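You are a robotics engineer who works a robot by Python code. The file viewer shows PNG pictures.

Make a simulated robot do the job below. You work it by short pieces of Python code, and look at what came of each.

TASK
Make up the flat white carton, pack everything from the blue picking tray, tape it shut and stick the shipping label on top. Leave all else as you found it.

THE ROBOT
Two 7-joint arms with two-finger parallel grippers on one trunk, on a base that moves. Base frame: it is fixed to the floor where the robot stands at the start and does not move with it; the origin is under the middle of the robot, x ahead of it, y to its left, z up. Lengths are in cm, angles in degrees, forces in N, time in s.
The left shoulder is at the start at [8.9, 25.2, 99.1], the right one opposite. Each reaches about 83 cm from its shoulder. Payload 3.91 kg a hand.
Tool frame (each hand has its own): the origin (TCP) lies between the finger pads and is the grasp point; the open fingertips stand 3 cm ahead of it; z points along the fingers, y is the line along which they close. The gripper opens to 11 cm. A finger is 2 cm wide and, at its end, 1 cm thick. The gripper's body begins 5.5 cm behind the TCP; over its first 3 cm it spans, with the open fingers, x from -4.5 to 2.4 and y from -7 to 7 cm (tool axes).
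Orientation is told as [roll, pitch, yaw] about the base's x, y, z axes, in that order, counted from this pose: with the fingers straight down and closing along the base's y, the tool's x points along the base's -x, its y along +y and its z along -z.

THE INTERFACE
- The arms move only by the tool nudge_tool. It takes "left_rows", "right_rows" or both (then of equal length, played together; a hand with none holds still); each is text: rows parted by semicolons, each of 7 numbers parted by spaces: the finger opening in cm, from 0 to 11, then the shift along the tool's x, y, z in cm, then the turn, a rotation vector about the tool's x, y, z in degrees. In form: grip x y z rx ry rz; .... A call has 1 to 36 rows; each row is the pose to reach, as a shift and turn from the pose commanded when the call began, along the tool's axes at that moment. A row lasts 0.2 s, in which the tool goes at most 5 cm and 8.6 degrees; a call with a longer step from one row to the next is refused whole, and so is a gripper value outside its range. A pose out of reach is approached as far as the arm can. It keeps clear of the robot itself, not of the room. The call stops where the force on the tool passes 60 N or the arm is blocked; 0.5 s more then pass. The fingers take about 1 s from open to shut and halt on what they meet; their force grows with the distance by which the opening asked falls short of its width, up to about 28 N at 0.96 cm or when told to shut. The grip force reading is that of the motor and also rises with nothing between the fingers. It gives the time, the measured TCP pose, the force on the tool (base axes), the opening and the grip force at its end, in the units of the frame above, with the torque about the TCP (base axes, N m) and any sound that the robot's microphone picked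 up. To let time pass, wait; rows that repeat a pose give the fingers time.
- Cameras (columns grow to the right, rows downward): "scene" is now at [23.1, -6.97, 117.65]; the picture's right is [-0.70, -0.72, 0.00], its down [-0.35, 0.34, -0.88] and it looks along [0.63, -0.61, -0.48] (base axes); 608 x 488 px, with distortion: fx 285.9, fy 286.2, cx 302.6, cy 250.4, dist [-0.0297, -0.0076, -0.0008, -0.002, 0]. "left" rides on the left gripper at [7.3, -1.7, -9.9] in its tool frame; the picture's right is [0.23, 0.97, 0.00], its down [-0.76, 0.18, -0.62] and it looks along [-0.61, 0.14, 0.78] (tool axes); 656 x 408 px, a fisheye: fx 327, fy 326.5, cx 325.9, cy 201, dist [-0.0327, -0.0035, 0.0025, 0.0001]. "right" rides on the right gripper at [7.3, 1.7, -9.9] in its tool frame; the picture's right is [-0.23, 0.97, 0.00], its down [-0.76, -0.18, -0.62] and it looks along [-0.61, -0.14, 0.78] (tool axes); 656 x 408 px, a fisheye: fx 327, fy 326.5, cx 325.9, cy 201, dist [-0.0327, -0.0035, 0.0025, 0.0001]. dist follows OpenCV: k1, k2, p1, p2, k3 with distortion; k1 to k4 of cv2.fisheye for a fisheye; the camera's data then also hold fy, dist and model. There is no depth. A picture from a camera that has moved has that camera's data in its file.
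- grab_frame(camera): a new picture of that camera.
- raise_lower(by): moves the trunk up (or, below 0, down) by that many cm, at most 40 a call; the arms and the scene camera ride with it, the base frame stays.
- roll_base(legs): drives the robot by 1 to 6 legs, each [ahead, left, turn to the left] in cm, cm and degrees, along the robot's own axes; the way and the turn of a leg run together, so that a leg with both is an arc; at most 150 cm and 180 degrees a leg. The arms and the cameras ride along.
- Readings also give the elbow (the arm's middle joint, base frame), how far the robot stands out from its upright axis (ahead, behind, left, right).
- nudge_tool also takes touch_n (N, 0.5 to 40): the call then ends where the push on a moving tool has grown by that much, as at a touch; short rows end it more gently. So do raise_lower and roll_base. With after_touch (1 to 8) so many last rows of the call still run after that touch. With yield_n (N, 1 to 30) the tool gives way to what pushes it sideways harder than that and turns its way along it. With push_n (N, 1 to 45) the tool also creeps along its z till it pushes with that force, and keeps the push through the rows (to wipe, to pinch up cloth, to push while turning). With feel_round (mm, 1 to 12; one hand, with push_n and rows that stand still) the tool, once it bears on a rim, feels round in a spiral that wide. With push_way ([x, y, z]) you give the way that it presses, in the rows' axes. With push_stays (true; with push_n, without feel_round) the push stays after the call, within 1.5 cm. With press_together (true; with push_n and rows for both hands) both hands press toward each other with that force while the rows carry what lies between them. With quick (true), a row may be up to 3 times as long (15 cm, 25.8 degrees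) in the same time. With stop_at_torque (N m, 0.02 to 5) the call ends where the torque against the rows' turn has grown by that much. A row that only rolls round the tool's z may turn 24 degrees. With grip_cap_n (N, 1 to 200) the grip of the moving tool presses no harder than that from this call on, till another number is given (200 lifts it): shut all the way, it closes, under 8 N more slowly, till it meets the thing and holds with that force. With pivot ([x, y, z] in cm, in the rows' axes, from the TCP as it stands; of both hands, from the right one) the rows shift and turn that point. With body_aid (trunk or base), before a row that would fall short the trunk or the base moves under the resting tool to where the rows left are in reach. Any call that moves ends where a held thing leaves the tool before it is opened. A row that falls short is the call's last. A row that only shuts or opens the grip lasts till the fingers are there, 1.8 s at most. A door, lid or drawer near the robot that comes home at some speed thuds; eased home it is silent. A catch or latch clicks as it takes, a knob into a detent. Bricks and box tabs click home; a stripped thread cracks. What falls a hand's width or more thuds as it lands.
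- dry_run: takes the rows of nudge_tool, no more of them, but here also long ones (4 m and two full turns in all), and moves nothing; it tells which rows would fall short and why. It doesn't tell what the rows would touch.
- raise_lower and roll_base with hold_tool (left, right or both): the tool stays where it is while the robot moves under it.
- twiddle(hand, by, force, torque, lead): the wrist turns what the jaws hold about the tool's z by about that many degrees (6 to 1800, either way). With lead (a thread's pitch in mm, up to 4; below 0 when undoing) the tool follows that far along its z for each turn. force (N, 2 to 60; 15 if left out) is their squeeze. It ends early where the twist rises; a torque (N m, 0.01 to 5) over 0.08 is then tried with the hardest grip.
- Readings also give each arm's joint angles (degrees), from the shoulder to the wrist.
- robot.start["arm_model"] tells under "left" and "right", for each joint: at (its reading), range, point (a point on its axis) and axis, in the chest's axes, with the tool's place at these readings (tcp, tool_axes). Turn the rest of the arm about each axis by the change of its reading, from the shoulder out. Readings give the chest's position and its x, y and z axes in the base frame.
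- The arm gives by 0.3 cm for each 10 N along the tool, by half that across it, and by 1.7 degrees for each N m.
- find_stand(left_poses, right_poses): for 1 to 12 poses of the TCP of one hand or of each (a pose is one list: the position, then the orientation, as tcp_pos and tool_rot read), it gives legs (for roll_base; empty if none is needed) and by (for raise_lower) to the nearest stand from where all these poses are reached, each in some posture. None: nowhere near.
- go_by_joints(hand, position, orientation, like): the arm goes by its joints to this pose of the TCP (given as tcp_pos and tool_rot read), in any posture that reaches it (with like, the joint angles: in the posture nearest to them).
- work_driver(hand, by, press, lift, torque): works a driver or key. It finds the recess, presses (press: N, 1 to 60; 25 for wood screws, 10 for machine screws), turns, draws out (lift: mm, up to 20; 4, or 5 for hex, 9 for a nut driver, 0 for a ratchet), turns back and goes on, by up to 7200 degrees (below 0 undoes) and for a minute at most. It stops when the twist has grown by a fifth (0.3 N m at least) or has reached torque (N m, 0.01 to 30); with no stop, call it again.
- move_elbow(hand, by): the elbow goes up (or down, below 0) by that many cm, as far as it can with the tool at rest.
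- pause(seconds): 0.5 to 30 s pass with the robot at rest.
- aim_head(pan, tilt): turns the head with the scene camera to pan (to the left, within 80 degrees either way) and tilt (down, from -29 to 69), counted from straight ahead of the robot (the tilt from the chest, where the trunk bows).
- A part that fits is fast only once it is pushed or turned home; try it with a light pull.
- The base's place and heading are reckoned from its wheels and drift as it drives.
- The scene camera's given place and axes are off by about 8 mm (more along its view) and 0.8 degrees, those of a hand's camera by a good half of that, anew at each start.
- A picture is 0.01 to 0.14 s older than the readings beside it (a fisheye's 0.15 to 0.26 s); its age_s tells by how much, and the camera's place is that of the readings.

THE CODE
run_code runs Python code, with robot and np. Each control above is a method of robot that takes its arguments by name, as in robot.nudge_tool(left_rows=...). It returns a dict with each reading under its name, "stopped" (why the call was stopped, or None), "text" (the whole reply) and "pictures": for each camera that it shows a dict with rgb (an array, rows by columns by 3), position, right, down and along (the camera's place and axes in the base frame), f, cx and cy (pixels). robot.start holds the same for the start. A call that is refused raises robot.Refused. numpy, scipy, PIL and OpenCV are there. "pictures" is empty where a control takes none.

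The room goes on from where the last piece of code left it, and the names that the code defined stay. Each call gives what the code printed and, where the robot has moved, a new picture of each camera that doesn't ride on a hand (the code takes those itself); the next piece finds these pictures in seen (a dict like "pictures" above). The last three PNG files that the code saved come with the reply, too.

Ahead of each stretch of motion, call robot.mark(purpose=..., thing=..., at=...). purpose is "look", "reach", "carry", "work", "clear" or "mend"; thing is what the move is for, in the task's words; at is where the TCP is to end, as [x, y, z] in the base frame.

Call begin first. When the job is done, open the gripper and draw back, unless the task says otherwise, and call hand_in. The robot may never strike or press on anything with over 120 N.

Request:
begin()

```text
The code runs in /workdir/runs/start0.
clock: 0.0
left_tcp_pos: [43.23, -2.59, 101.38]
left_tool_rot: [0.0, 0.0, 0.1]
left_force: [0.6, -0.4, 0.2]
left_wrist_torque: [-0.02, 0.01, 0.01]
left_width: 10.99
left_grip_force: 0.0
left_joint angles: [138.8, 5.3, -66.9, 91.8, -75.5, 113.2, -87.8]
left_elbow: [41.16, 25.4, 107.52]
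right_tcp_pos: [32.01, -42.73, 109.38]
right_tool_rot: [0.0, 0.0, -0.1]
right_force: [-0.1, 0.0, -1.0]
right_wrist_torque: [0.02, -0.03, -0.02]
right_width: 11.02
right_grip_force: 0.0
right_joint angles: [57.6, 122.9, 11.1, 111.4, 133.2, -106.8, 25.1]
right_elbow: [4.68, -53.05, 117.32]
trunk travel left (down, up): [-25.0, 26.4]
robot x, y, heading: [-0.02, 0.27, 0.0]
stands out: [49.6, 32.1, 32.1, 60.7]
chest position: [7.32, 0.03, 100.3]
chest axes: [[0.8068, 0.0, -0.5908], [0.0, 1.0, 0.0], [0.5908, 0.0, 0.8068]]
head pan, tilt: [-44.2, 28.9]
at 0 s; pictures: scene
```

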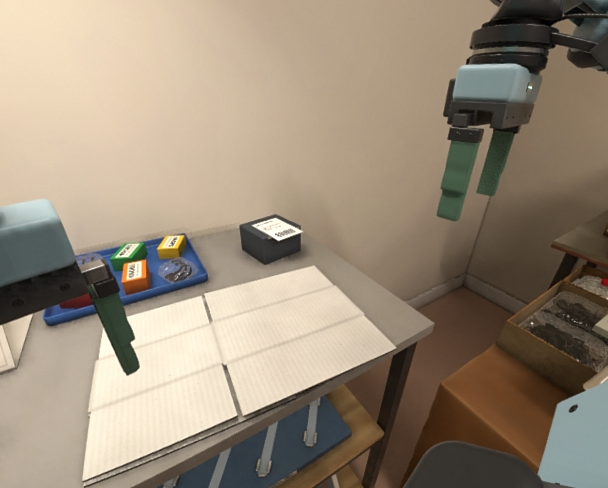

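```python
from PIL import Image
import json
print(robot.start.keys())
for k,v in robot.start.items():
    if k not in ('pictures','text'): print(k, v)
def save(p,name,scale=1):
    im=Image.fromarray(p['rgb'])
    if scale!=1: im=im.resize((int(im.width*scale),int(im.height*scale)),Image.LANCZOS)
    im.save(name)
for c in ['scene','left','right']:
    r=robot.grab_frame(camera=c)
    p=r['pictures'][c]
    print(c,{k:v for k,v in p.items() if k!='rgb'})
    save(p,c+'.png',2)
```

```text
dict_keys(['stopped', 'text', 'clock', 'left_tcp_pos', 'left_tool_rot', 'left_force', 'left_wrist_torque', 'left_width', 'left_grip_force', 'left_joint angles', 'left_elbow', 'right_tcp_pos', 'right_tool_rot', 'right_force', 'right_wrist_torque', 'right_width', 'right_grip_force', 'right_joint angles', 'right_elbow', 'trunk travel left (down, up)', 'robot x, y, heading', 'stands out', 'chest position', 'chest axes', 'head pan, tilt', 'pictures', 'arm_model'])
stopped None
clock 0.0
left_tcp_pos [43.23, -2.59, 101.38]
left_tool_rot [0.0, 0.0, 0.1]
left_force [0.6, -0.4, 0.2]
left_wrist_torque [-0.02, 0.01, 0.01]
left_width 10.99
left_grip_force 0.0
left_joint angles [138.8, 5.3, -66.9, 91.8, -75.5, 113.2, -87.8]
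left_elbow [41.16, 25.4, 107.52]
right_tcp_pos [32.01, -42.73, 109.38]
right_tool_rot [0.0, 0.0, -0.1]
right_force [-0.1, 0.0, -1.0]
right_wrist_torque [0.02, -0.03, -0.02]
right_width 11.02
right_grip_force 0.0
right_joint angles [57.6, 122.9, 11.1, 111.4, 133.2, -106.8, 25.1]
right_elbow [4.68, -53.05, 117.32]
trunk travel left (down, up) [-25.0, 26.4]
robot x, y, heading [-0.02, 0.27, 0.0]
stands out [49.6, 32.1, 32.1, 60.7]
chest position [7.32, 0.03, 100.3]
chest axes [[0.8068, 0.0, -0.5908], [0.0, 1.0, 0.0], [0.5908, 0.0, 0.8068]]
head pan, tilt [-44.2, 28.9]
arm_model {'left': {'at': [138.84, 5.27, -66.91, 91.79, -75.51, 113.22, -87.82], 'range': [[-66.0, 170.0], [-23.0, 147.0], [-147.0, 147.0], [2.0, 144.0], [-164.0, 164.0], [-115.0, 115.0], [-172.0, 172.0]], 'point': [[2.0, 18.2, 0.0], [2.0, 25.2, 0.0], [8.54, 26.12, 7.48], [23.09, 25.51, 25.91], [22.48, 16.67, 31.12], [17.05, -2.52, 37.35], [20.3, -2.52, 32.91]], 'axis': [[0.0, -1.0, 0.0], [-0.7528, 0.0, 0.6582], [-0.6554, -0.0918, -0.7497], [0.7162, -0.3905, -0.5784], [0.26, 0.9184, -0.2981], [0.8062, -0.0365, 0.5905], [-0.5909, 0.0, 0.8067]], 'slides': [False, False, False, False, False, False, False], 'tcp': [28.28, -2.52, 22.02], 'tool_axes': [[-0.8067, -0.0015, -0.5909], [-0.0012, 1.0, -0.0008], [0.5909, 0.0, -0.8067]]}, 'right': {'at': [57.61, 122.86, 11.11, 111.42, 133.25, -106.76, 25.06], 'range': [[-66.0, 170.0], [-23.0, 147.0], [-147.0, 147.0], [2.0, 144.0], [-164.0, 164.0], [-115.0, 115.0], [-172.0, 172.0]], 'point': [[2.0, -18.2, 0.0], [2.0, -25.2, 0.0], [-2.57, -33.59, 2.9], [-12.08, -52.84, 12.42], [-7.73, -51.1, 21.56], [3.33, -42.66, 37.15], [6.58, -42.66, 32.71]], 'axis': [[0.0, -1.0, 0.0], [-0.5356, 0.0, -0.8444], [-0.4582, -0.84, 0.2906], [-0.7993, 0.5324, 0.2789], [0.5294, 0.4041, 0.7459], [0.3404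, -0.9066, 0.2495], [0.5914, 0.0002, -0.8064]], 'slides': [False, False, False, False, False, False, False], 'tcp': [14.57, -42.66, 21.83], 'tool_axes': [[-0.8064, 0.0016, -0.5914], [0.0012, 1.0, 0.0011], [0.5914, 0.0002, -0.8064]]}}
scene {'position': array([ 23.1 ,  -6.97, 117.65]), 'right': array([-0.6966, -0.7175,  0.    ]), 'down': array([-0.3472,  0.3371, -0.8751]), 'along': array([ 0.6279, -0.6096, -0.4839]), 'f': 285.9, 'cx': 302.6, 'cy': 250.4, 'fy': 286.2, 'dist': array([-0.0297, -0.0076, -0.0008, -0.002 ,  0.    ]), 'model': 'radial', 'age_s': 0.034}
left {'position': array([ 35.79,  -4.14, 111.31]), 'right': array([-2.275e-01,  9.738e-01,  1.000e-04]), 'down': array([0.7608, 0.1777, 0.6241]), 'along': array([ 0.6077,  0.1421, -0.7812]), 'f': 327.0, 'cx': 325.9, 'cy': 201.0, 'fy': 326.5, 'dist': array([-0.0327, -0.0035,  0.0025,  0.0001]), 'model': 'fisheye', 'age_s': 0.225}
right {'position': array([ 24.65, -41.07, 119.26]), 'right': array([2.272e-01, 9.739e-01, 7.000e-04]), 'down': array([ 0.7606, -0.1779,  0.6243]), 'along': array([ 0.6082, -0.1413, -0.7811]), 'f': 327.0, 'cx': 325.9, 'cy': 201.0, 'fy': 326.5, 'dist': array([-0.0327, -0.0035,  0.0025,  0.0001]), 'model': 'fisheye', 'age_s': 0.218}
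at 0 s; pictures: scene.png, left.png, right.png
```

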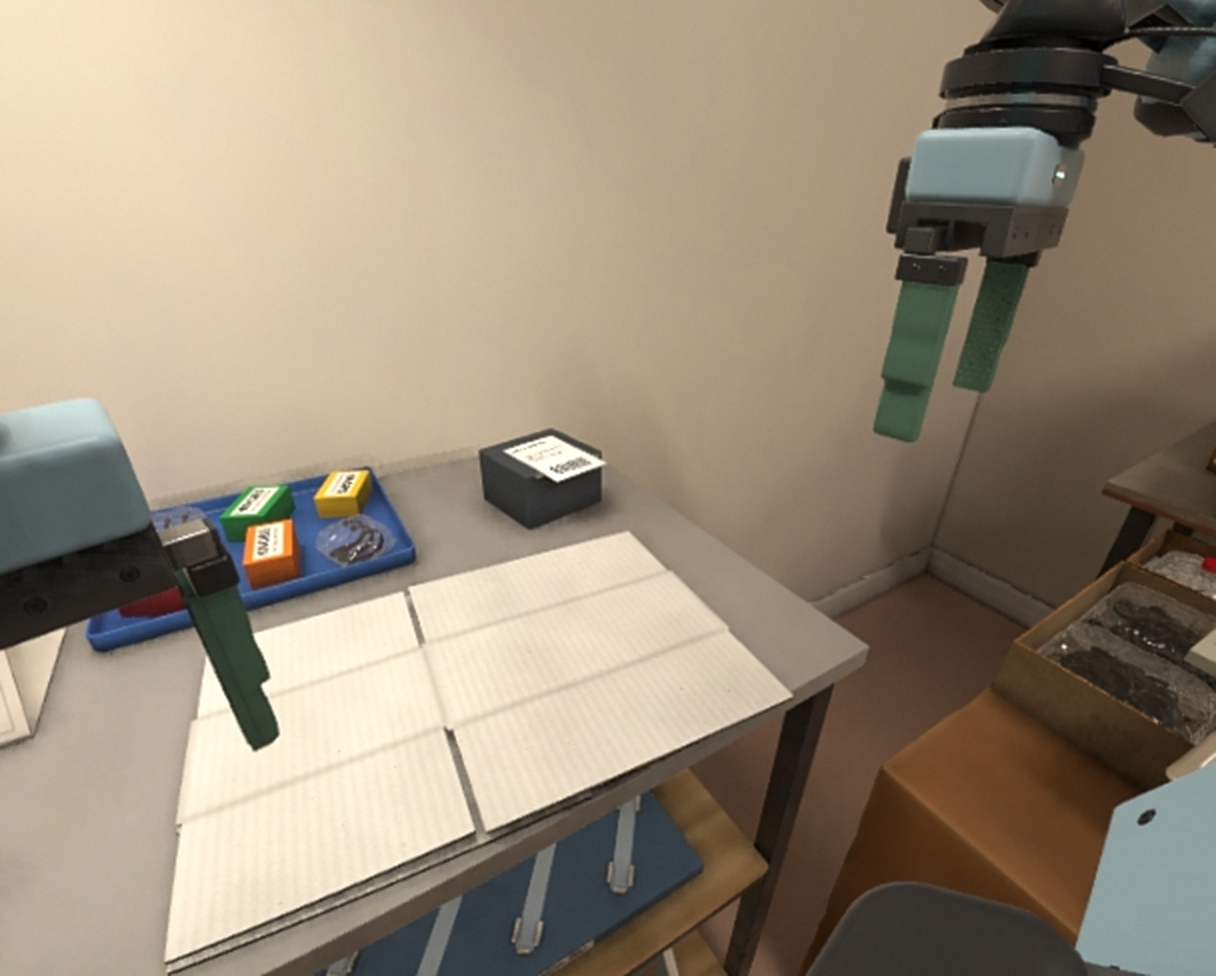

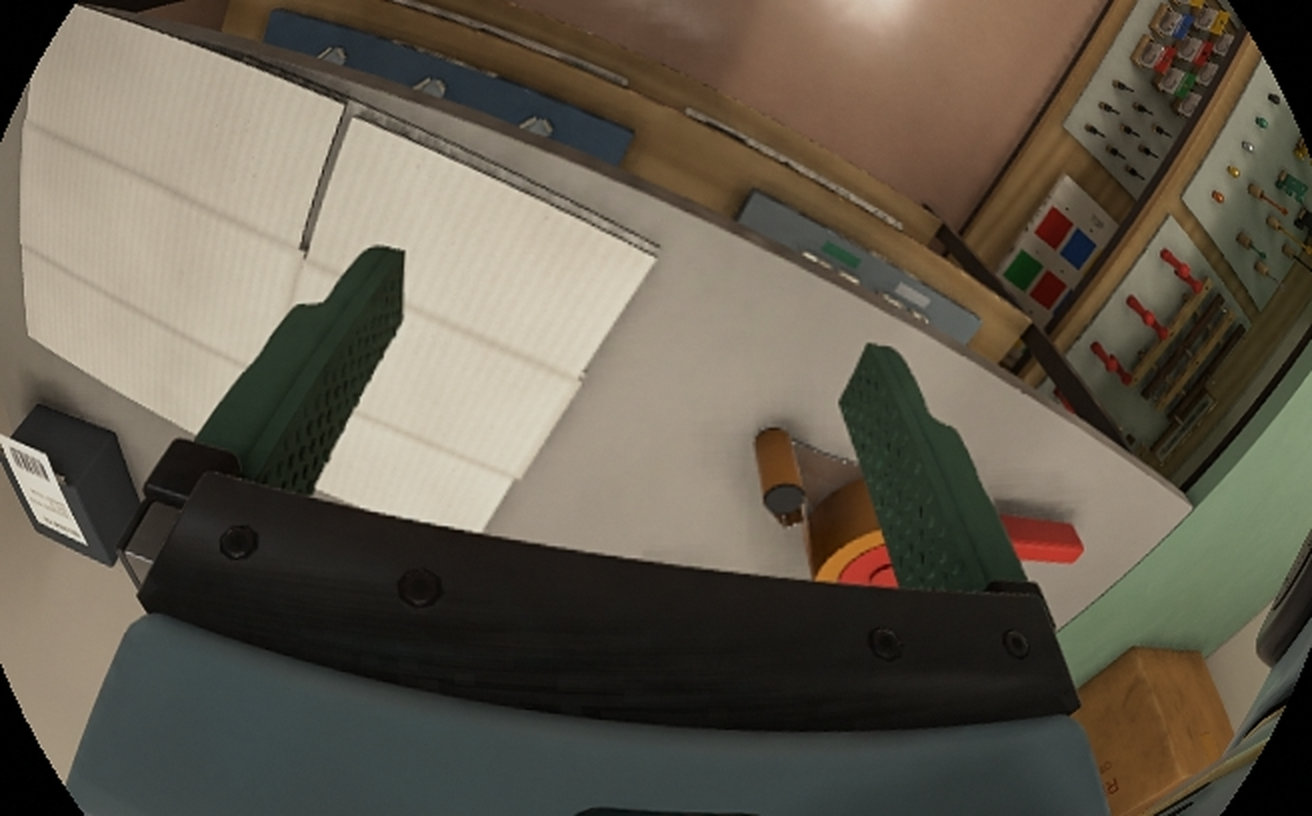

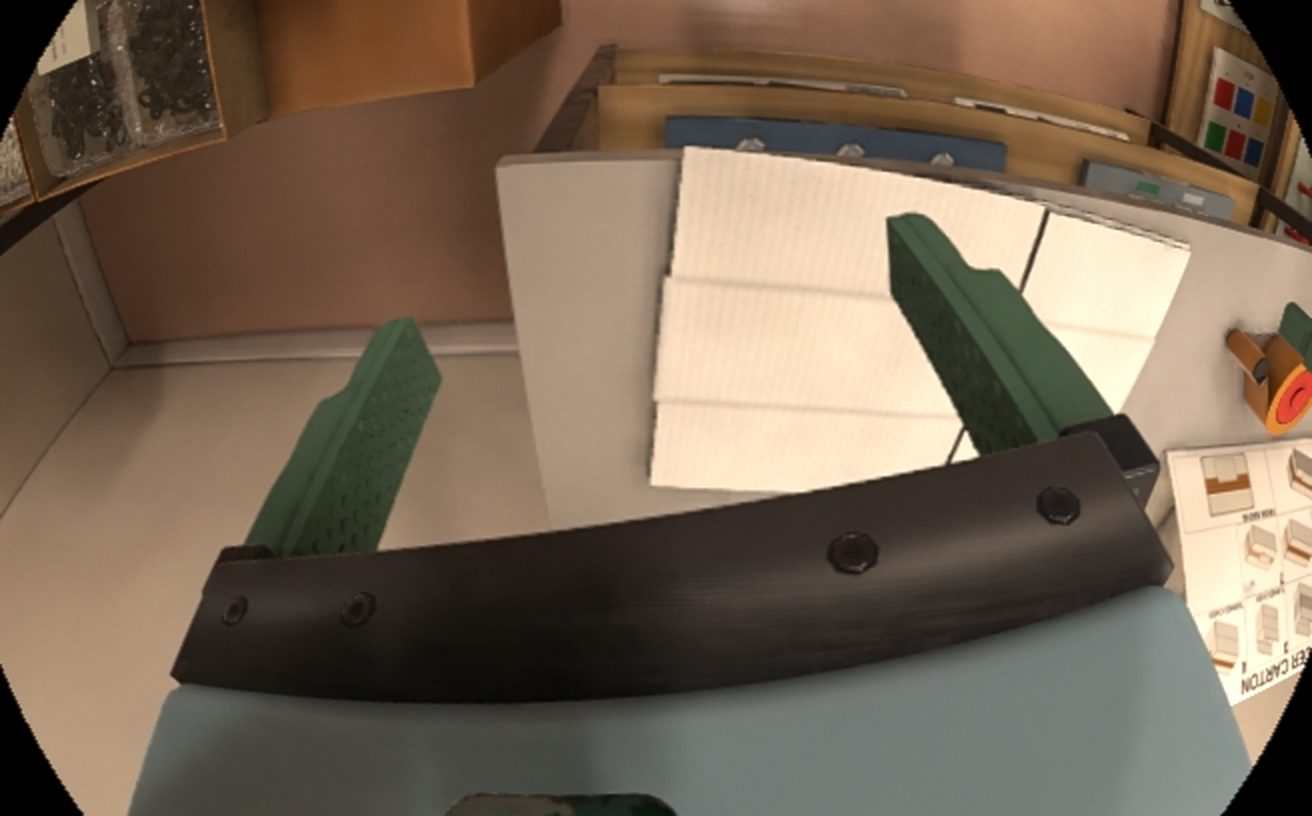

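```python
robot.mark(purpose="look", thing="table with tape gun and instruction card", at=[43.23,-2.59,101.38])
r=robot.aim_head(pan=20,tilt=28)
print(r['text'])
p=robot.grab_frame(camera='scene')['pictures']['scene']
P={}
P['s1']=p
P['s0']=robot.start['pictures']['scene']
save(p,'scene.png',2)
```

```text
clock: 1.8
left_tcp_pos: [43.23, -2.59, 101.38]
left_tool_rot: [0.0, 0.0, 0.1]
left_force: [0.0, 0.3, -0.1]
left_wrist_torque: [-0.01, 0.01, 0.01]
left_width: 10.99
left_grip_force: 0.0
left_joint angles: [138.8, 5.3, -66.9, 91.8, -75.5, 113.2, -87.8]
left_elbow: [41.16, 25.4, 107.52]
right_tcp_pos: [32.01, -42.73, 109.37]
right_tool_rot: [0.0, 0.0, -0.1]
right_force: [-0.6, 0.2, 0.4]
right_wrist_torque: [0.0, -0.02, -0.01]
right_width: 11.02
right_grip_force: 0.0
right_joint angles: [57.6, 122.9, 11.1, 111.4, 133.2, -106.8, 25.1]
right_elbow: [4.68, -53.05, 117.32]
trunk travel left (down, up): [-25.0, 26.4]
robot x, y, heading: [-0.02, 0.27, 0.0]
stands out: [49.6, 32.1, 32.1, 60.7]
chest position: [7.32, 0.03, 100.3]
chest axes: [[0.8068, 0.0, -0.5908], [0.0, 1.0, 0.0], [0.5908, 0.0, 0.8068]]
head pan, tilt: [19.9, 27.9]
at 2 s; pictures: scene, scene.png
```

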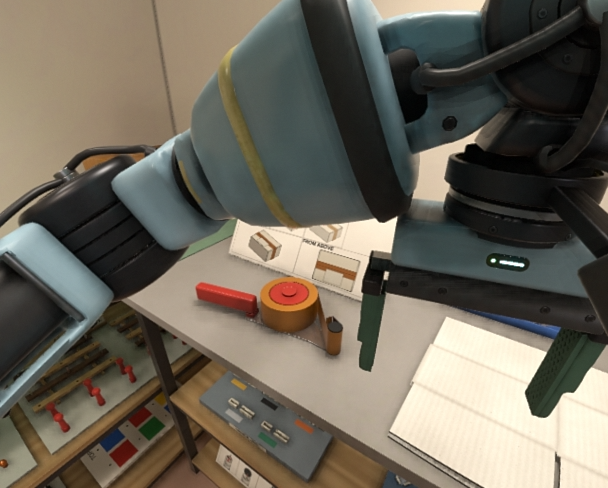

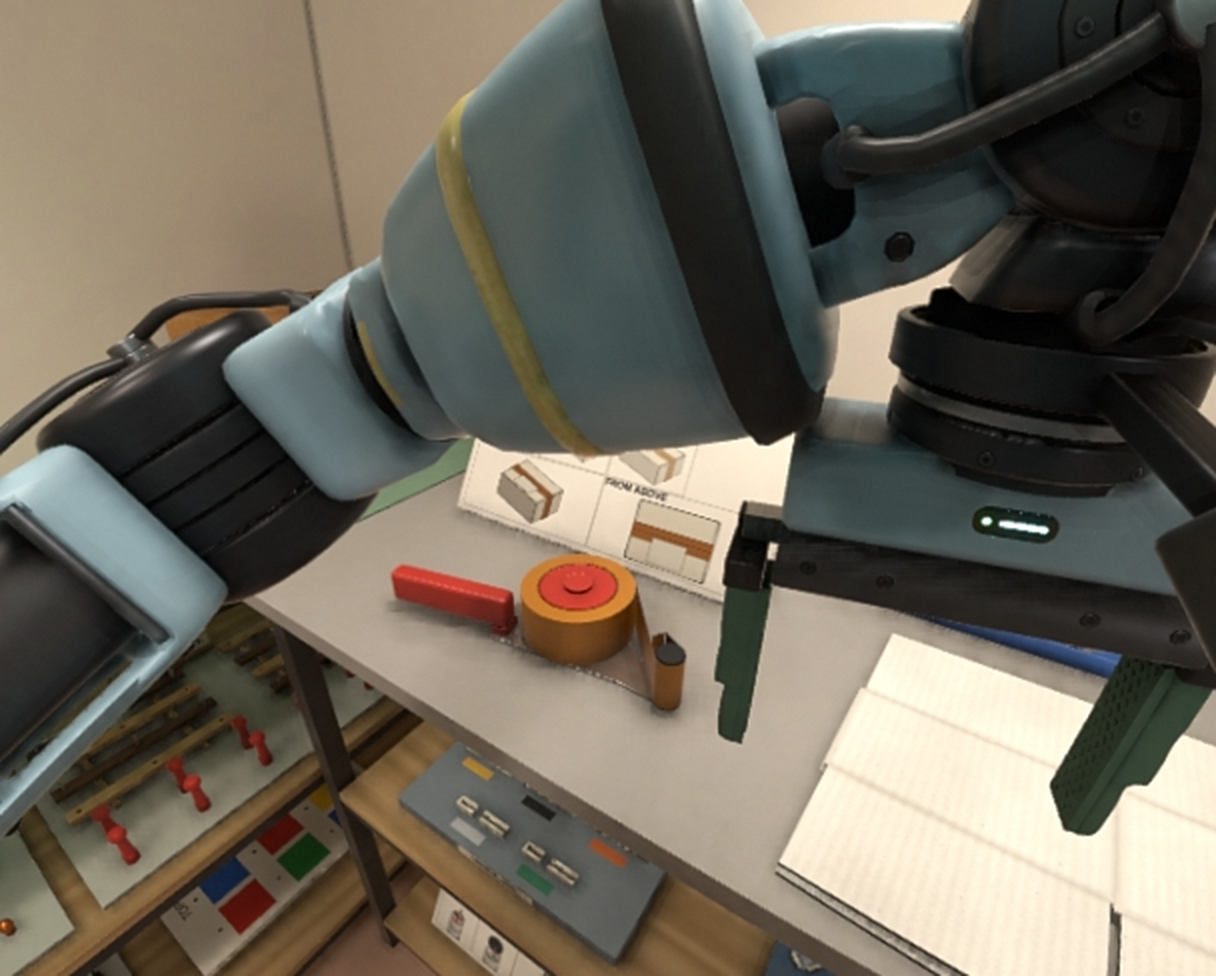

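```python
helper = r'''
import numpy as np, cv2
from PIL import Image, ImageDraw
from scipy.spatial.transform import Rotation as Rot, Slerp
np.set_printoptions(precision=2, suppress=True, linewidth=150)
R0=np.diag([-1.,1,-1])
def rpy2R(rpy): return Rot.from_euler('xyz',rpy,degrees=True).as_matrix()@R0
def R2rpy(R): return Rot.from_matrix(R@R0.T).as_euler('xyz',degrees=True)
def unit(v):
    v=np.array(v,float); return v/np.linalg.norm(v)
def Rzy(z,y):
    z=unit(z); y=np.array(y,float); y=unit(y-z*(y@z)); return np.column_stack([np.cross(y,z),y,z])
def Rzx(z,x):
    z=unit(z); x=np.array(x,float); x=unit(x-z*(x@z)); return np.column_stack([x,np.cross(z,x),z])
def rot(axis,deg): return Rot.from_rotvec(unit(axis)*np.radians(deg)).as_matrix()
def Kof(p): return np.array([[p['f'],0,p['cx']],[0,p['fy'],p['cy']],[0,0,1.]])
def Rc(p):
    M=np.column_stack([p['right'],p['down'],p['along']]); U,S,V=np.linalg.svd(M); return U@V
def ray(p,uv):
    pts=np.array(uv,float).reshape(1,1,2)
    if p['model']=='fisheye':
        x=(uv[0]-p['cx'])/p['f']; y=(uv[1]-p['cy'])/p['fy']; td=np.hypot(x,y); k=p['dist']; t=td
        for _ in range(20): t=td/(1+k[0]*t**2+k[1]*t**4+k[2]*t**6+k[3]*t**8)
        d=np.array([x/max(td,1e-9)*np.sin(t),y/max(td,1e-9)*np.sin(t),np.cos(t)])
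    else:
        n=cv2.undistortPointsIter(pts,Kof(p),np.array(p['dist'],float),None,None,(3,50,1e-9)).ravel(); d=unit([n[0],n[1],1])
    return np.array(p['position'],float), Rc(p)@d
def proj(p,X):
    X=np.atleast_2d(np.array(X,float)); c=(X-p['position'])@Rc(p)
    if p['model']=='fisheye':
        r=np.hypot(c[:,0],c[:,1]); t=np.arctan2(r,c[:,2]); k=p['dist']
        td=t*(1+k[0]*t**2+k[1]*t**4+k[2]*t**6+k[3]*t**8); s=td/np.maximum(r,1e-9)
        return np.column_stack([p['cx']+p['f']*s*c[:,0],p['cy']+p['fy']*s*c[:,1]])
    k1,k2,p1,p2,k3=p['dist']; x=c[:,0]/c[:,2]; y=c[:,1]/c[:,2]; r2=x*x+y*y
    g=1+k1*r2+k2*r2**2+k3*r2**3
    xd=x*g+2*p1*x*y+p2*(r2+2*x*x); yd=y*g+p1*(r2+2*y*y)+2*p2*x*y
    out=np.column_stack([p['cx']+p['f']*xd,p['cy']+p['fy']*yd]); out[(c[:,2]<=0)|(r2>4)]=-1e4
    return out
def onz(p,uv,z):
    o,d=ray(p,uv); return o+d*(z-o[2])/d[2]
def onplane(p,uv,pt,n):
    o,d=ray(p,uv); n=np.array(n,float); return o+d*((np.array(pt)-o)@n)/(d@n)
def tri(*obs):
    A=np.zeros((3,3)); b=np.zeros(3); rs=[]
    for p,uv in obs:
        o,d=ray(p,uv); M=np.eye(3)-np.outer(d,d); A+=M; b+=M@o; rs.append((o,M))
    X=np.linalg.solve(A,b); return X,np.array([np.linalg.norm(M@(X-o)) for o,M in rs])
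def crop(p,box,name,scale=4,grid=20,pts=None,lines=None,gamma=1):
    x0,y0,x1,y1=box
    a=p['rgb'] if gamma==1 else (255*(p['rgb']/255.)**gamma).astype(np.uint8)
    im=Image.fromarray(a).crop(box).resize((int((x1-x0)*scale),int((y1-y0)*scale)),Image.BICUBIC)
    d=ImageDraw.Draw(im)
    f=lambda u,v:((u-x0+.5)*scale,(v-y0+.5)*scale)
    if grid:
        for u in range((x0//grid+1)*grid,x1,grid):
            a=f(u,0)[0]; d.line([(a,0),(a,8)],fill=(255,0,0)); d.text((a+2,8),str(u),fill=(255,0,0))
            for v in range((y0//grid+1)*grid,y1,grid):
                b=f(0,v)[1]; d.line([(a-2,b),(a+2,b)],fill=(0,160,255)); d.line([(a,b-2),(a,b+2)],fill=(0,160,255))
        for v in range((y0//grid+1)*grid,y1,grid):
            b=f(0,v)[1]; d.line([(0,b),(8,b)],fill=(255,0,0)); d.text((10,b-5),str(v),fill=(255,0,0))
    if pts is not None:
        for u,v in proj(p,pts):
            a,b=f(u,v); d.ellipse([a-3,b-3,a+3,b+3],outline=(255,0,255))
    if lines is not None:
        for A,B in lines:
            q=proj(p,np.linspace(A,B,12))
            if q.min()>-5000: d.line([f(u,v) for u,v in q],fill=(0,255,0))
    im.save(name)
def full(p,name,scale=2,**k):
    h,w=p['rgb'].shape[:2]; crop(p,(0,0,w,h),name,scale,k.pop('grid',50),**k)
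def ortho(p,o,ex,ey,xr,yr,name,ppc=20,grid=5):
    # plane o+ex*a+ey*b ; picture right = a, picture down = b
    a=np.arange(xr[0],xr[1],1/ppc); b=np.arange(yr[0],yr[1],1/ppc); A,B=np.meshgrid(a,b)
    X=np.array(o,float)+A.reshape(-1,1)*np.array(ex)+B.reshape(-1,1)*np.array(ey)
    uv=proj(p,X).astype(np.float32)
    im=Image.fromarray(cv2.remap(p['rgb'],uv[:,0].reshape(A.shape),uv[:,1].reshape(A.shape),cv2.INTER_CUBIC))
    d=ImageDraw.Draw(im)
    if grid:
      for u in np.arange(np.ceil(xr[0]/grid)*grid,xr[1],grid):
        x=(u-xr[0])*ppc; d.text((x+2,2),'%g'%u,fill=(255,0,0))
        for v in np.arange(np.ceil(yr[0]/grid)*grid,yr[1],grid):
            y=(v-yr[0])*ppc; d.line([(x-3,y),(x+3,y)],fill=(0,120,255)); d.line([(x,y-3),(x,y+3)],fill=(0,120,255))
      for v in np.arange(np.ceil(yr[0]/grid)*grid,yr[1],grid): d.text((2,(v-yr[0])*ppc),'%g'%v,fill=(255,0,0))
    if name: im.save(name)
    return im
def top(p,z,xr,yr,name,ppc=15,grid=5):
    # picture right = -y, up = +x ; labels are -y and -x
    return ortho(p,[0,0,z],[0,-1,0],[-1,0,0],(-yr[1],-yr[0]),(-xr[1],-xr[0]),name,ppc,grid)
'''
open('helper.py','w').write(helper); exec(helper)
def grab(c): return robot.grab_frame(camera=c)['pictures'][c]
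P['l0']=grab('left'); P['r0']=grab('right')
h=lambda a,b:((a-.5)/2,(b-.5)/2)
print('carton near-left',tri((P['s0'],h(166,962)),(P['s1'],h(779,861)),(P['l0'],h(657,256)),(P['r0'],h(1190,248))))
print('carton near-right',tri((P['s0'],h(792,695)),(P['l0'],h(76,6)),(P['r0'],h(685,147))))
print('carton far-right',tri((P['s0'],h(630,532)),(P['l0'],h(28,334)),(P['r0'],h(651,484))))
print('table corner R',tri((P['s0'],h(867,648)),(P['r0'],h(497,167))))
print('slot end near',tri((P['s0'],h(449,729)),(P['l0'],h(303,254)),(P['s1'],h(1114,905))))
print('far-left',tri((P['s1'],h(892,634)),(P['l0'],h(484,533))))
```

```text
carton near-left (array([49.43,  0.08, 80.7 ]), array([0.81, 0.51, 0.89, 0.58]))
carton near-right (array([ 37.2 , -42.04,  78.63]), array([1.05, 1.14, 0.73]))
carton far-right (array([ 63.24, -50.09,  81.16]), array([0.25, 0.54, 0.33]))
table corner R (array([ 34.85, -53.8 ,  78.66]), array([0.07, 0.07]))
slot end near (array([ 51.72, -18.94,  82.57]), array([0.32, 0.71, 0.67]))
far-left (array([72.6 , -7.78, 82.34]), array([0.02, 0.02]))
at 2 s; pictures: none, as the robot has not moved
```

```python
helper2 = r'''
S={'last':None,'cmd':{},'grip':{'left':11.,'right':11.}}
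def upd(r):
    S['last']=r; return r
def meas(h,r=None):
    r=r or S['last']; return np.array(r[h+'_tcp_pos'],float), rpy2R(r[h+'_tool_rot'])
def sync(*hs):
    for h in hs or ('left','right'): S['cmd'][h]=meas(h)
def show(r=None,hs=('left','right')):
    r=r or S['last']
    print('t',r['clock'],'stopped:',r['stopped'])
    for h in hs:
        print(' ',h,r[h+'_tcp_pos'],r[h+'_tool_rot'],'F',r[h+'_force'],'T',r[h+'_wrist_torque'],'w',r[h+'_width'],'g',r[h+'_grip_force'],'\n     q',r[h+'_joint angles'],'elb',r[h+'_elbow'])
    known=('clock','left_','right_','trunk travel','robot x','stands out','chest','head pan')
    for l in r['text'].split('\n'):
        if not l.startswith(known) or 'mean' in l: print('  >',l)
def ang(Ra,Rb): return np.degrees(Rot.from_matrix(Ra.T@Rb).magnitude())
def path(h,wps,step=4.,astep=7.,n=None,smooth=0,start=None):
    """wps: list of (pos,R,grip); None keeps. returns list of poses"""
    p,R=start or S['cmd'][h]; g=S['grip'][h]; K=[(p,R,g)]
    for w in wps:
        w=list(w)+[None]*(3-len(w))
        p=p if w[0] is None else np.array(w[0],float); R=R if w[1] is None else (np.array(w[1]) if np.ndim(w[1])==2 else rpy2R(w[1])); g=g if w[2] is None else w[2]
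        K.append((p,R,g))
    L=[max(np.linalg.norm(b[0]-a[0])/step,ang(a[1],b[1])/astep,abs(b[2]-a[2])/4,1e-3) for a,b in zip(K,K[1:])]
    if n is None and not smooth:
        out=[]
        for a,b,l in zip(K,K[1:],L):
            m=int(np.ceil(l)); sl=Slerp([0,1],Rot.from_matrix([a[1],b[1]]))
            for t in np.arange(1,m+1)/m: out.append((a[0]+(b[0]-a[0])*t,sl(t).as_matrix(),a[2]+(b[2]-a[2])*t))
        return out
    T=np.concatenate([[0],np.cumsum(L)]); n=n or int(np.ceil(T[-1]))
    sl=Slerp(T,Rot.from_matrix([k[1] for k in K])); PP=np.array([k[0] for k in K]); G=[k[2] for k in K]
    ts=np.linspace(0,T[-1],n+1); ts[-1]=T[-1]
    Q=np.column_stack([np.interp(ts,T,PP[:,i]) for i in range(3)])
    for _ in range(smooth): Q[1:-1]=.25*Q[:-2]+.5*Q[1:-1]+.25*Q[2:]
    return [(Q[i],sl(ts[i]).as_matrix(),float(np.interp(ts[i],T,G))) for i in range(1,n+1)]
def rows(h,poses,start=None):
    p0,R0_=start or S['cmd'][h]; out=[]
    for p,R,g in poses:
        d=R0_.T@(p-p0); rv=np.degrees(Rot.from_matrix(R0_.T@R).as_rotvec())
        out.append('%.2f %.3f %.3f %.3f %.3f %.3f %.3f'%(min(max(g,0),11),*d,*rv))
    return '; '.join(out)
def play(left=None,right=None,quiet=False,**kw):
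    D={h:list(v) for h,v in (('left',left),('right',right)) if v}
    n=max(len(v) for v in D.values())
    for h in D: D[h]+= [D[h][-1]]*(n-len(D[h]))
    nc=int(np.ceil(n/36)); m=int(np.ceil(n/nc))
    for i in range(0,n,m):
        r=upd(robot.nudge_tool(**{h+'_rows':rows(h,v[i:i+m]) for h,v in D.items()},**kw))
        odd=bool(r['stopped']) or any(k in kw for k in ('push_n','yield_n','pivot')) or 'short' in r['text']
        for h,v in D.items():
            e=v[i:i+m][-1]; S['grip'][h]=e[2]
            if odd: sync(h)
            else:
                S['cmd'][h]=(e[0],e[1]); mp,mR=meas(h)
                if np.linalg.norm(mp-e[0])>.4 or ang(mR,e[1])>1.5: print('!! off',h,mp-e[0],ang(mR,e[1]))
        if r['stopped']: break
    if not quiet: show(r,tuple(D))
    return r
def go(left=None,right=None,step=4.,astep=7.,smooth=0,**kw):
    D={h:v for h,v in (('left',left),('right',right)) if v}
    PP={h:path(h,v,step,astep,smooth=smooth) for h,v in D.items()}
    if len(D)==2:
        n=max(len(v) for v in PP.values())
        PP={h:(PP[h] if len(PP[h])==n else path(h,v,step,astep,n=n,smooth=smooth)) for h,v in D.items()}
    return play(**PP,**kw)
def dry(left=None,right=None,step=8.,astep=15.):
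    D={h:v for h,v in (('left',left),('right',right)) if v}
    n=min(36,max(len(path(h,v,step,astep)) for h,v in D.items()))
    r=robot.dry_run(**{h+'_rows':rows(h,path(h,v,step,astep,n=n)) for h,v in D.items()})
    print(n,'rows:',r['text']); return r
def dryp(left=None,right=None):
    D={h:list(v) for h,v in (('left',left),('right',right)) if v}
    n=max(len(v) for v in D.values())
    for h in D: D[h]+= [D[h][-1]]*(n-len(D[h]))
    idx=np.unique(np.round(np.linspace(0,n-1,min(n,36))).astype(int))
    r=robot.dry_run(**{h+'_rows':rows(h,[v[i] for i in idx]) for h,v in D.items()})
    print(len(idx),'of',n,'rows:',r['text']); return r
def mark(purpose,thing,at): robot.mark(purpose=purpose,thing=thing,at=[round(float(x),1) for x in at])
'''
open('helper2.py','w').write(helper2); exec(helper2)
upd(r); sync()
dry(left=[([36,36,102],[0,0,0])])
```

```text
5 rows: every row is in reach
at 2 s; pictures: scene
```

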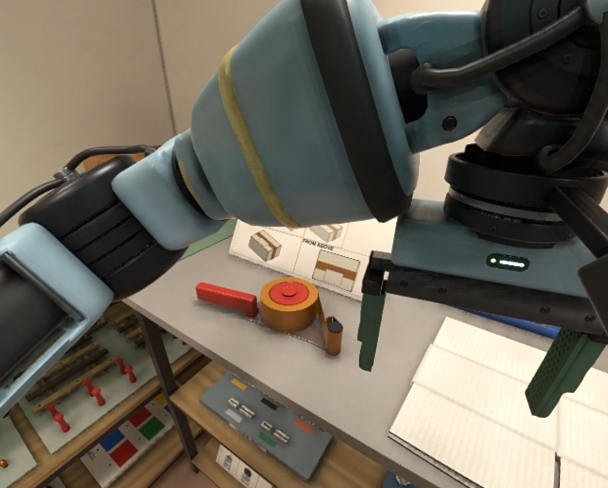

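```python
mark('look','instruction card and tape gun',[42,36,100])
go(left=[([42,36,100],[0,-30,0])])
P['s2']=grab('scene'); P['l2']=grab('left')
save(P['s2'],'scene.png',2); save(P['l2'],'left.png',2)
```

```text
t 4.2 stopped: None
  left [41.9, 35.97, 100.09] [-0.2, -29.9, -0.2] F [0.3, 0.4, 0.1] T [0.01, 0.0, 0.0] w 10.99 g 0.1 
     q [144.7, 82.2, -70.6, 132.7, -85.4, 96.7, -129.6] elb [15.53, 57.85, 102.06]
  > left joints allow a turn about the tool's z of: [40.0, -300.0]
at 4 s; pictures: scene, scene.png, left.png
```

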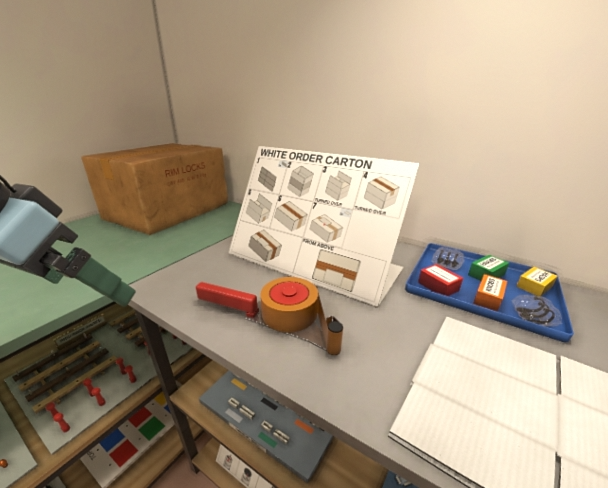

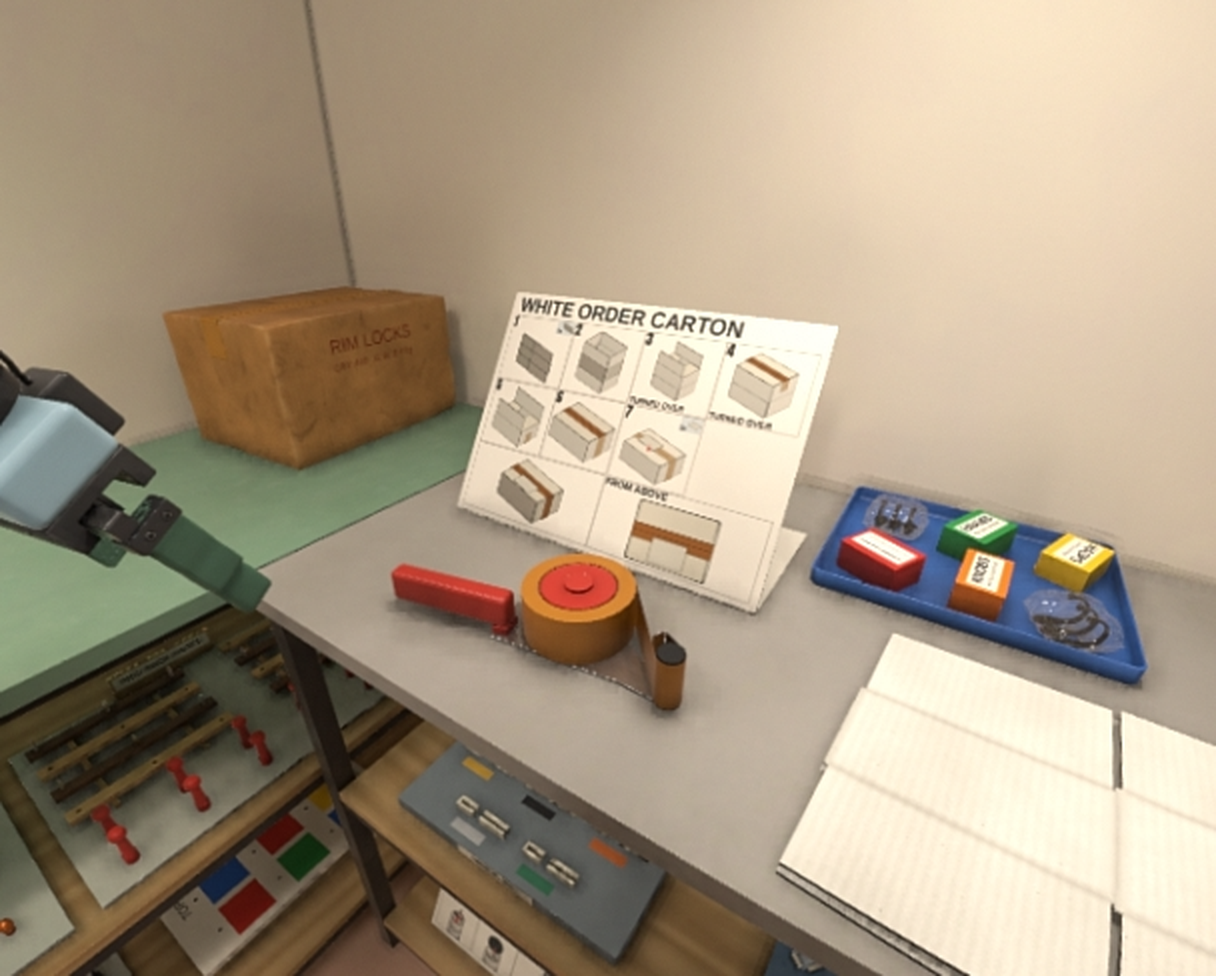

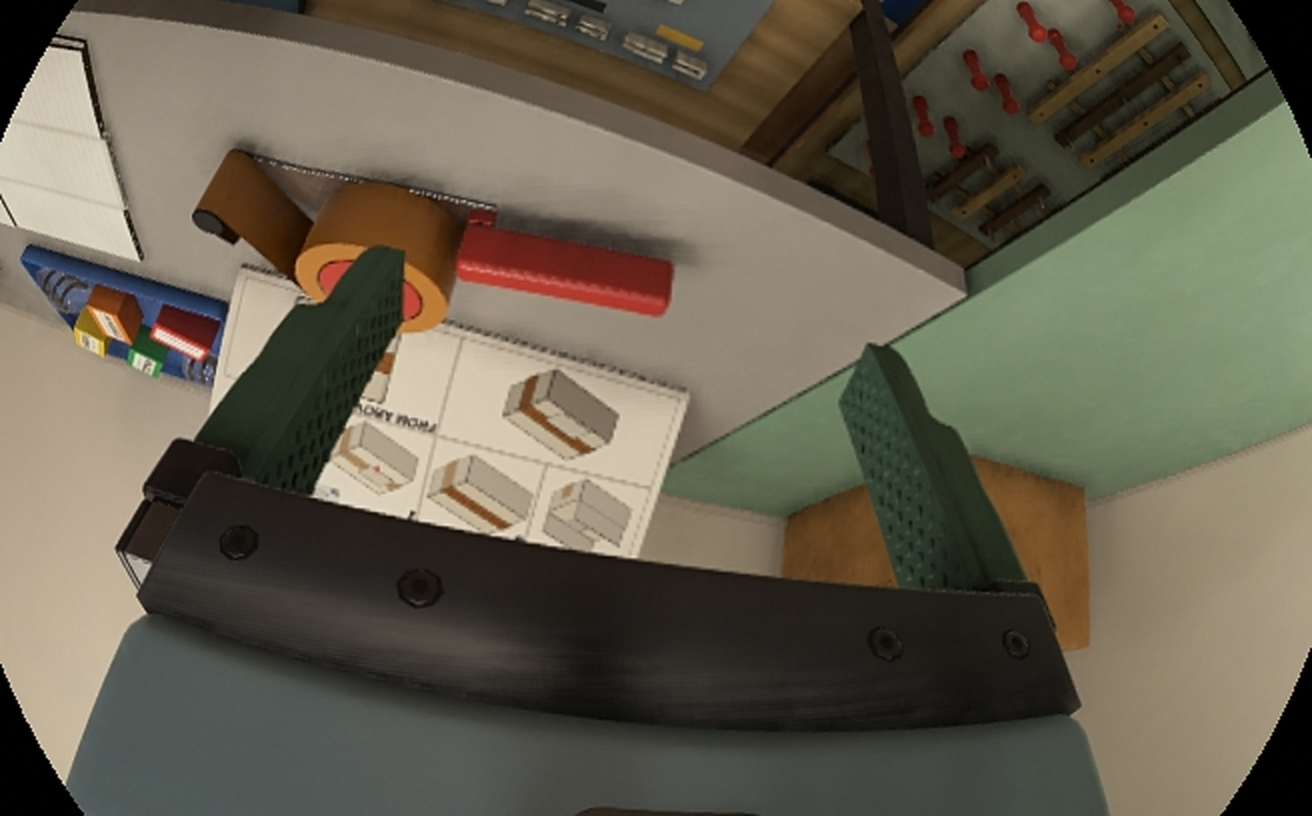

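```python
def avg(c,n=6):
    ps=[grab(c) for _ in range(n)]; p=dict(ps[0]); p['rgb']=np.mean([q['rgb'].astype(float) for q in ps],0).round().astype(np.uint8); return p
P['s2']=avg('scene'); P['l2']=avg('left')
crop(P['s2'],(220,140,430,310),'a.png',6,grid=0)
crop(P['s2'],(185,260,365,370),'b.png',7,grid=20)
crop(P['l2'],(80,60,360,290),'c.png',5,grid=20,gamma=.7)
```

```text
at 4 s; pictures: a.png, b.png, c.png
```

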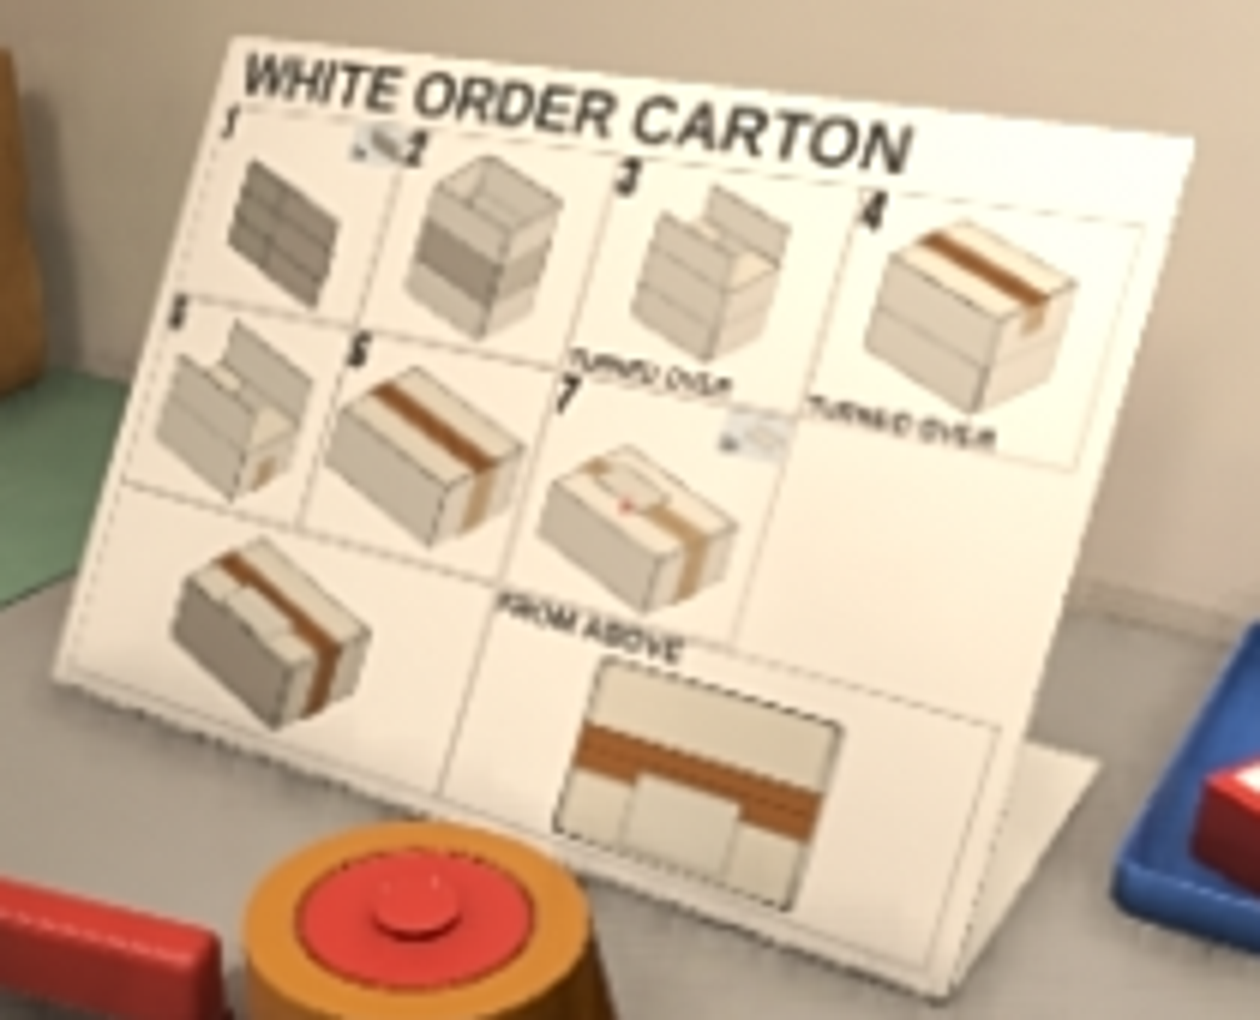

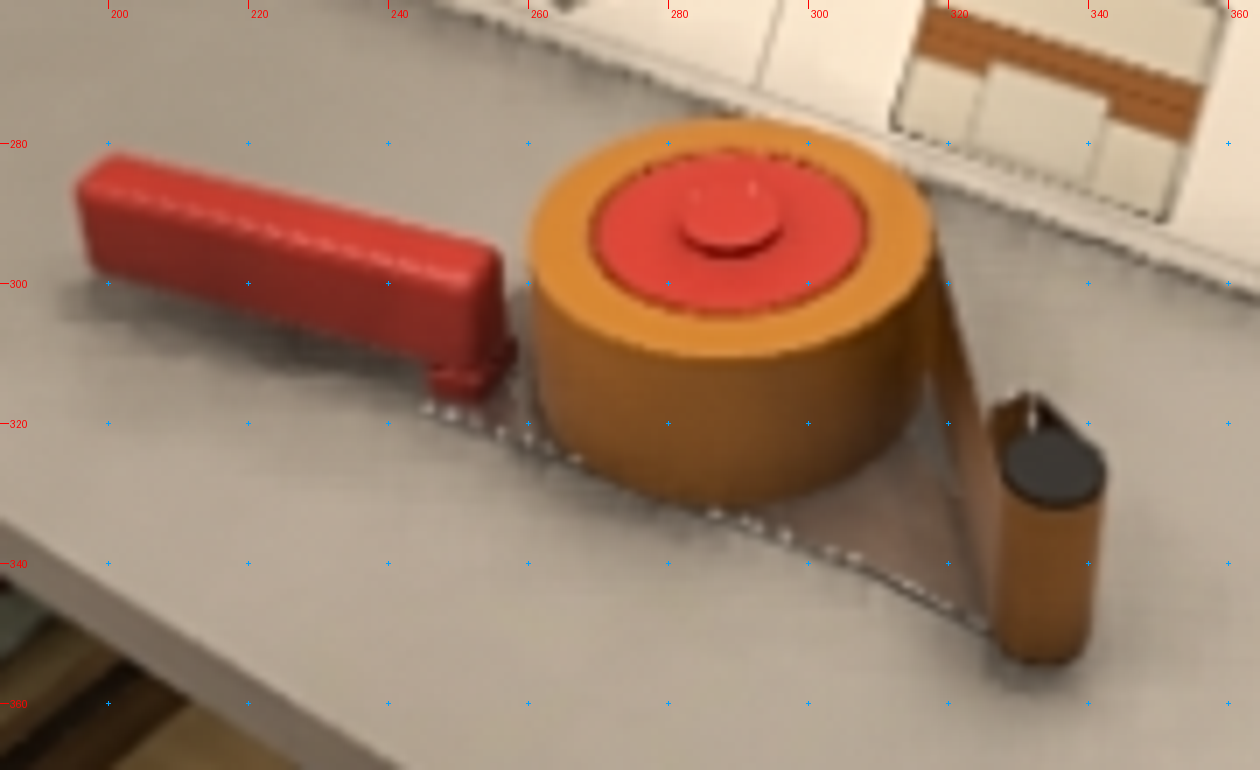

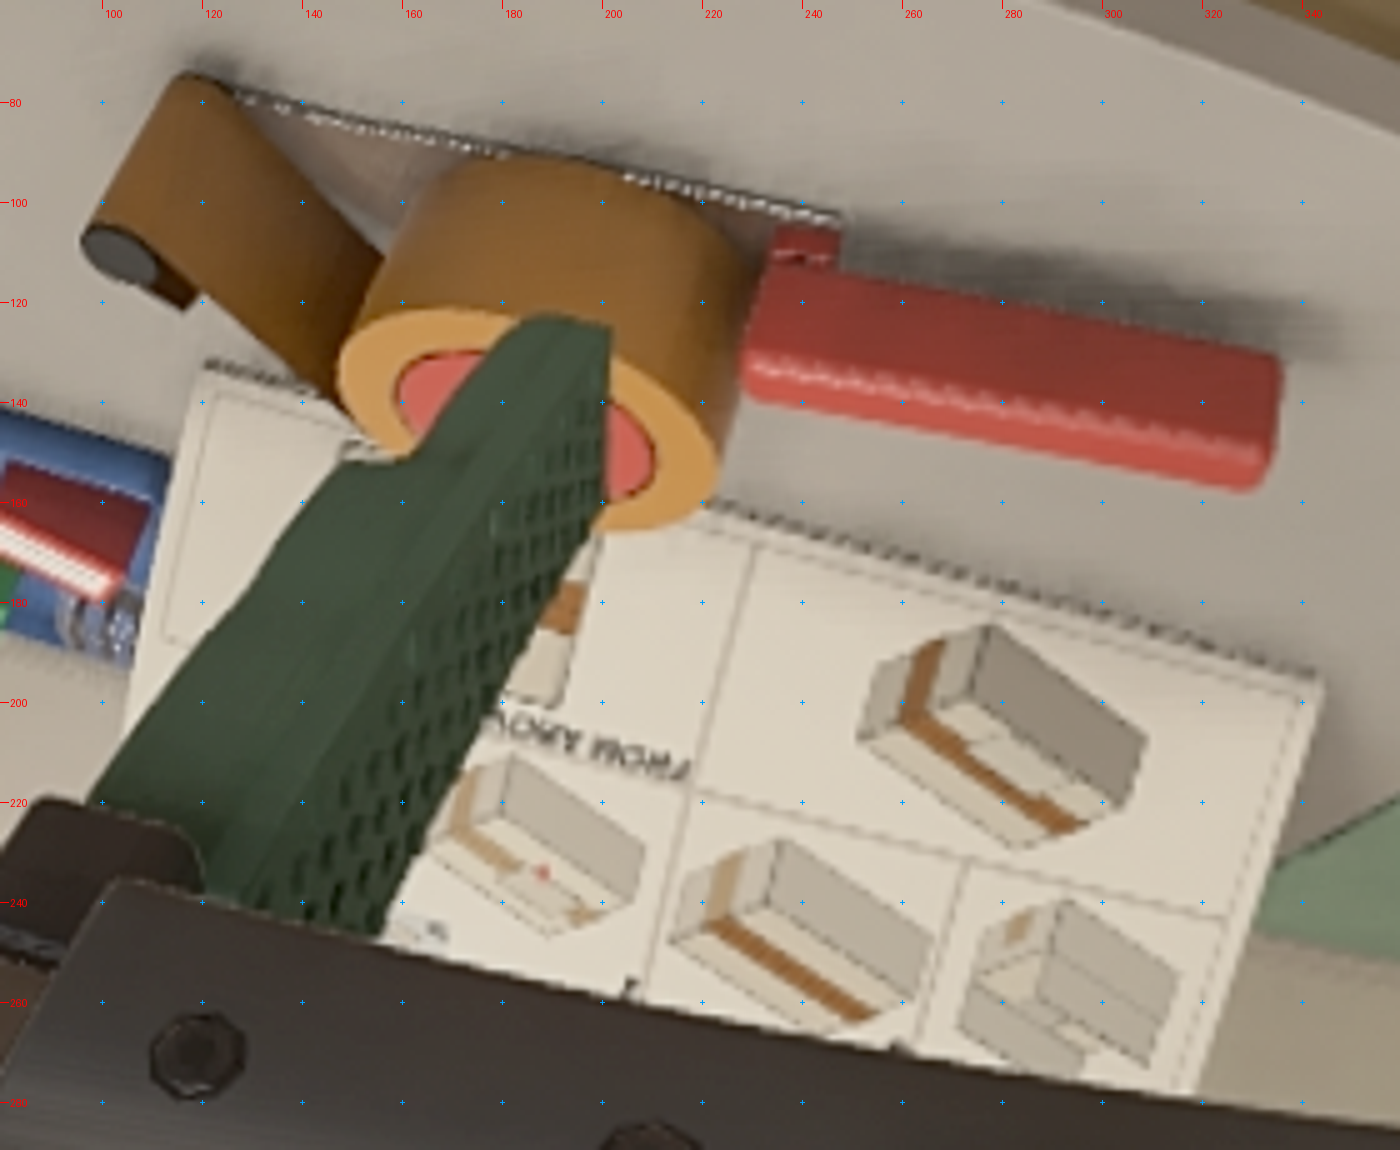

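```python
mark('look','flat white carton',meas('left')[0])
upd(robot.aim_head(pan=-17,tilt=42))
P['s3']=avg('scene'); P['r0']=avg('right')
full(P['s3'],'a.png',2)
top(P['s3'],81,(30,100),(-60,30),'b.png',14)
top(P['r0'],81,(30,100),(-60,30),'c.png',14)
print({k:v for k,v in P['s3'].items() if k!='rgb'})
```

```text
{'position': array([ 24.67,  -2.68, 115.38]), 'right': array([-0.29, -0.96,  0.  ]), 'down': array([-0.64,  0.2 , -0.74]), 'along': array([ 0.71, -0.22, -0.67]), 'f': 285.9, 'cx': 302.6, 'cy': 250.4, 'fy': 286.2, 'dist': array([-0.03, -0.01, -0.  , -0.  ,  0.  ]), 'model': 'radial', 'age_s': 0.047}
at 6 s; pictures: scene, a.png, b.png, c.png
```

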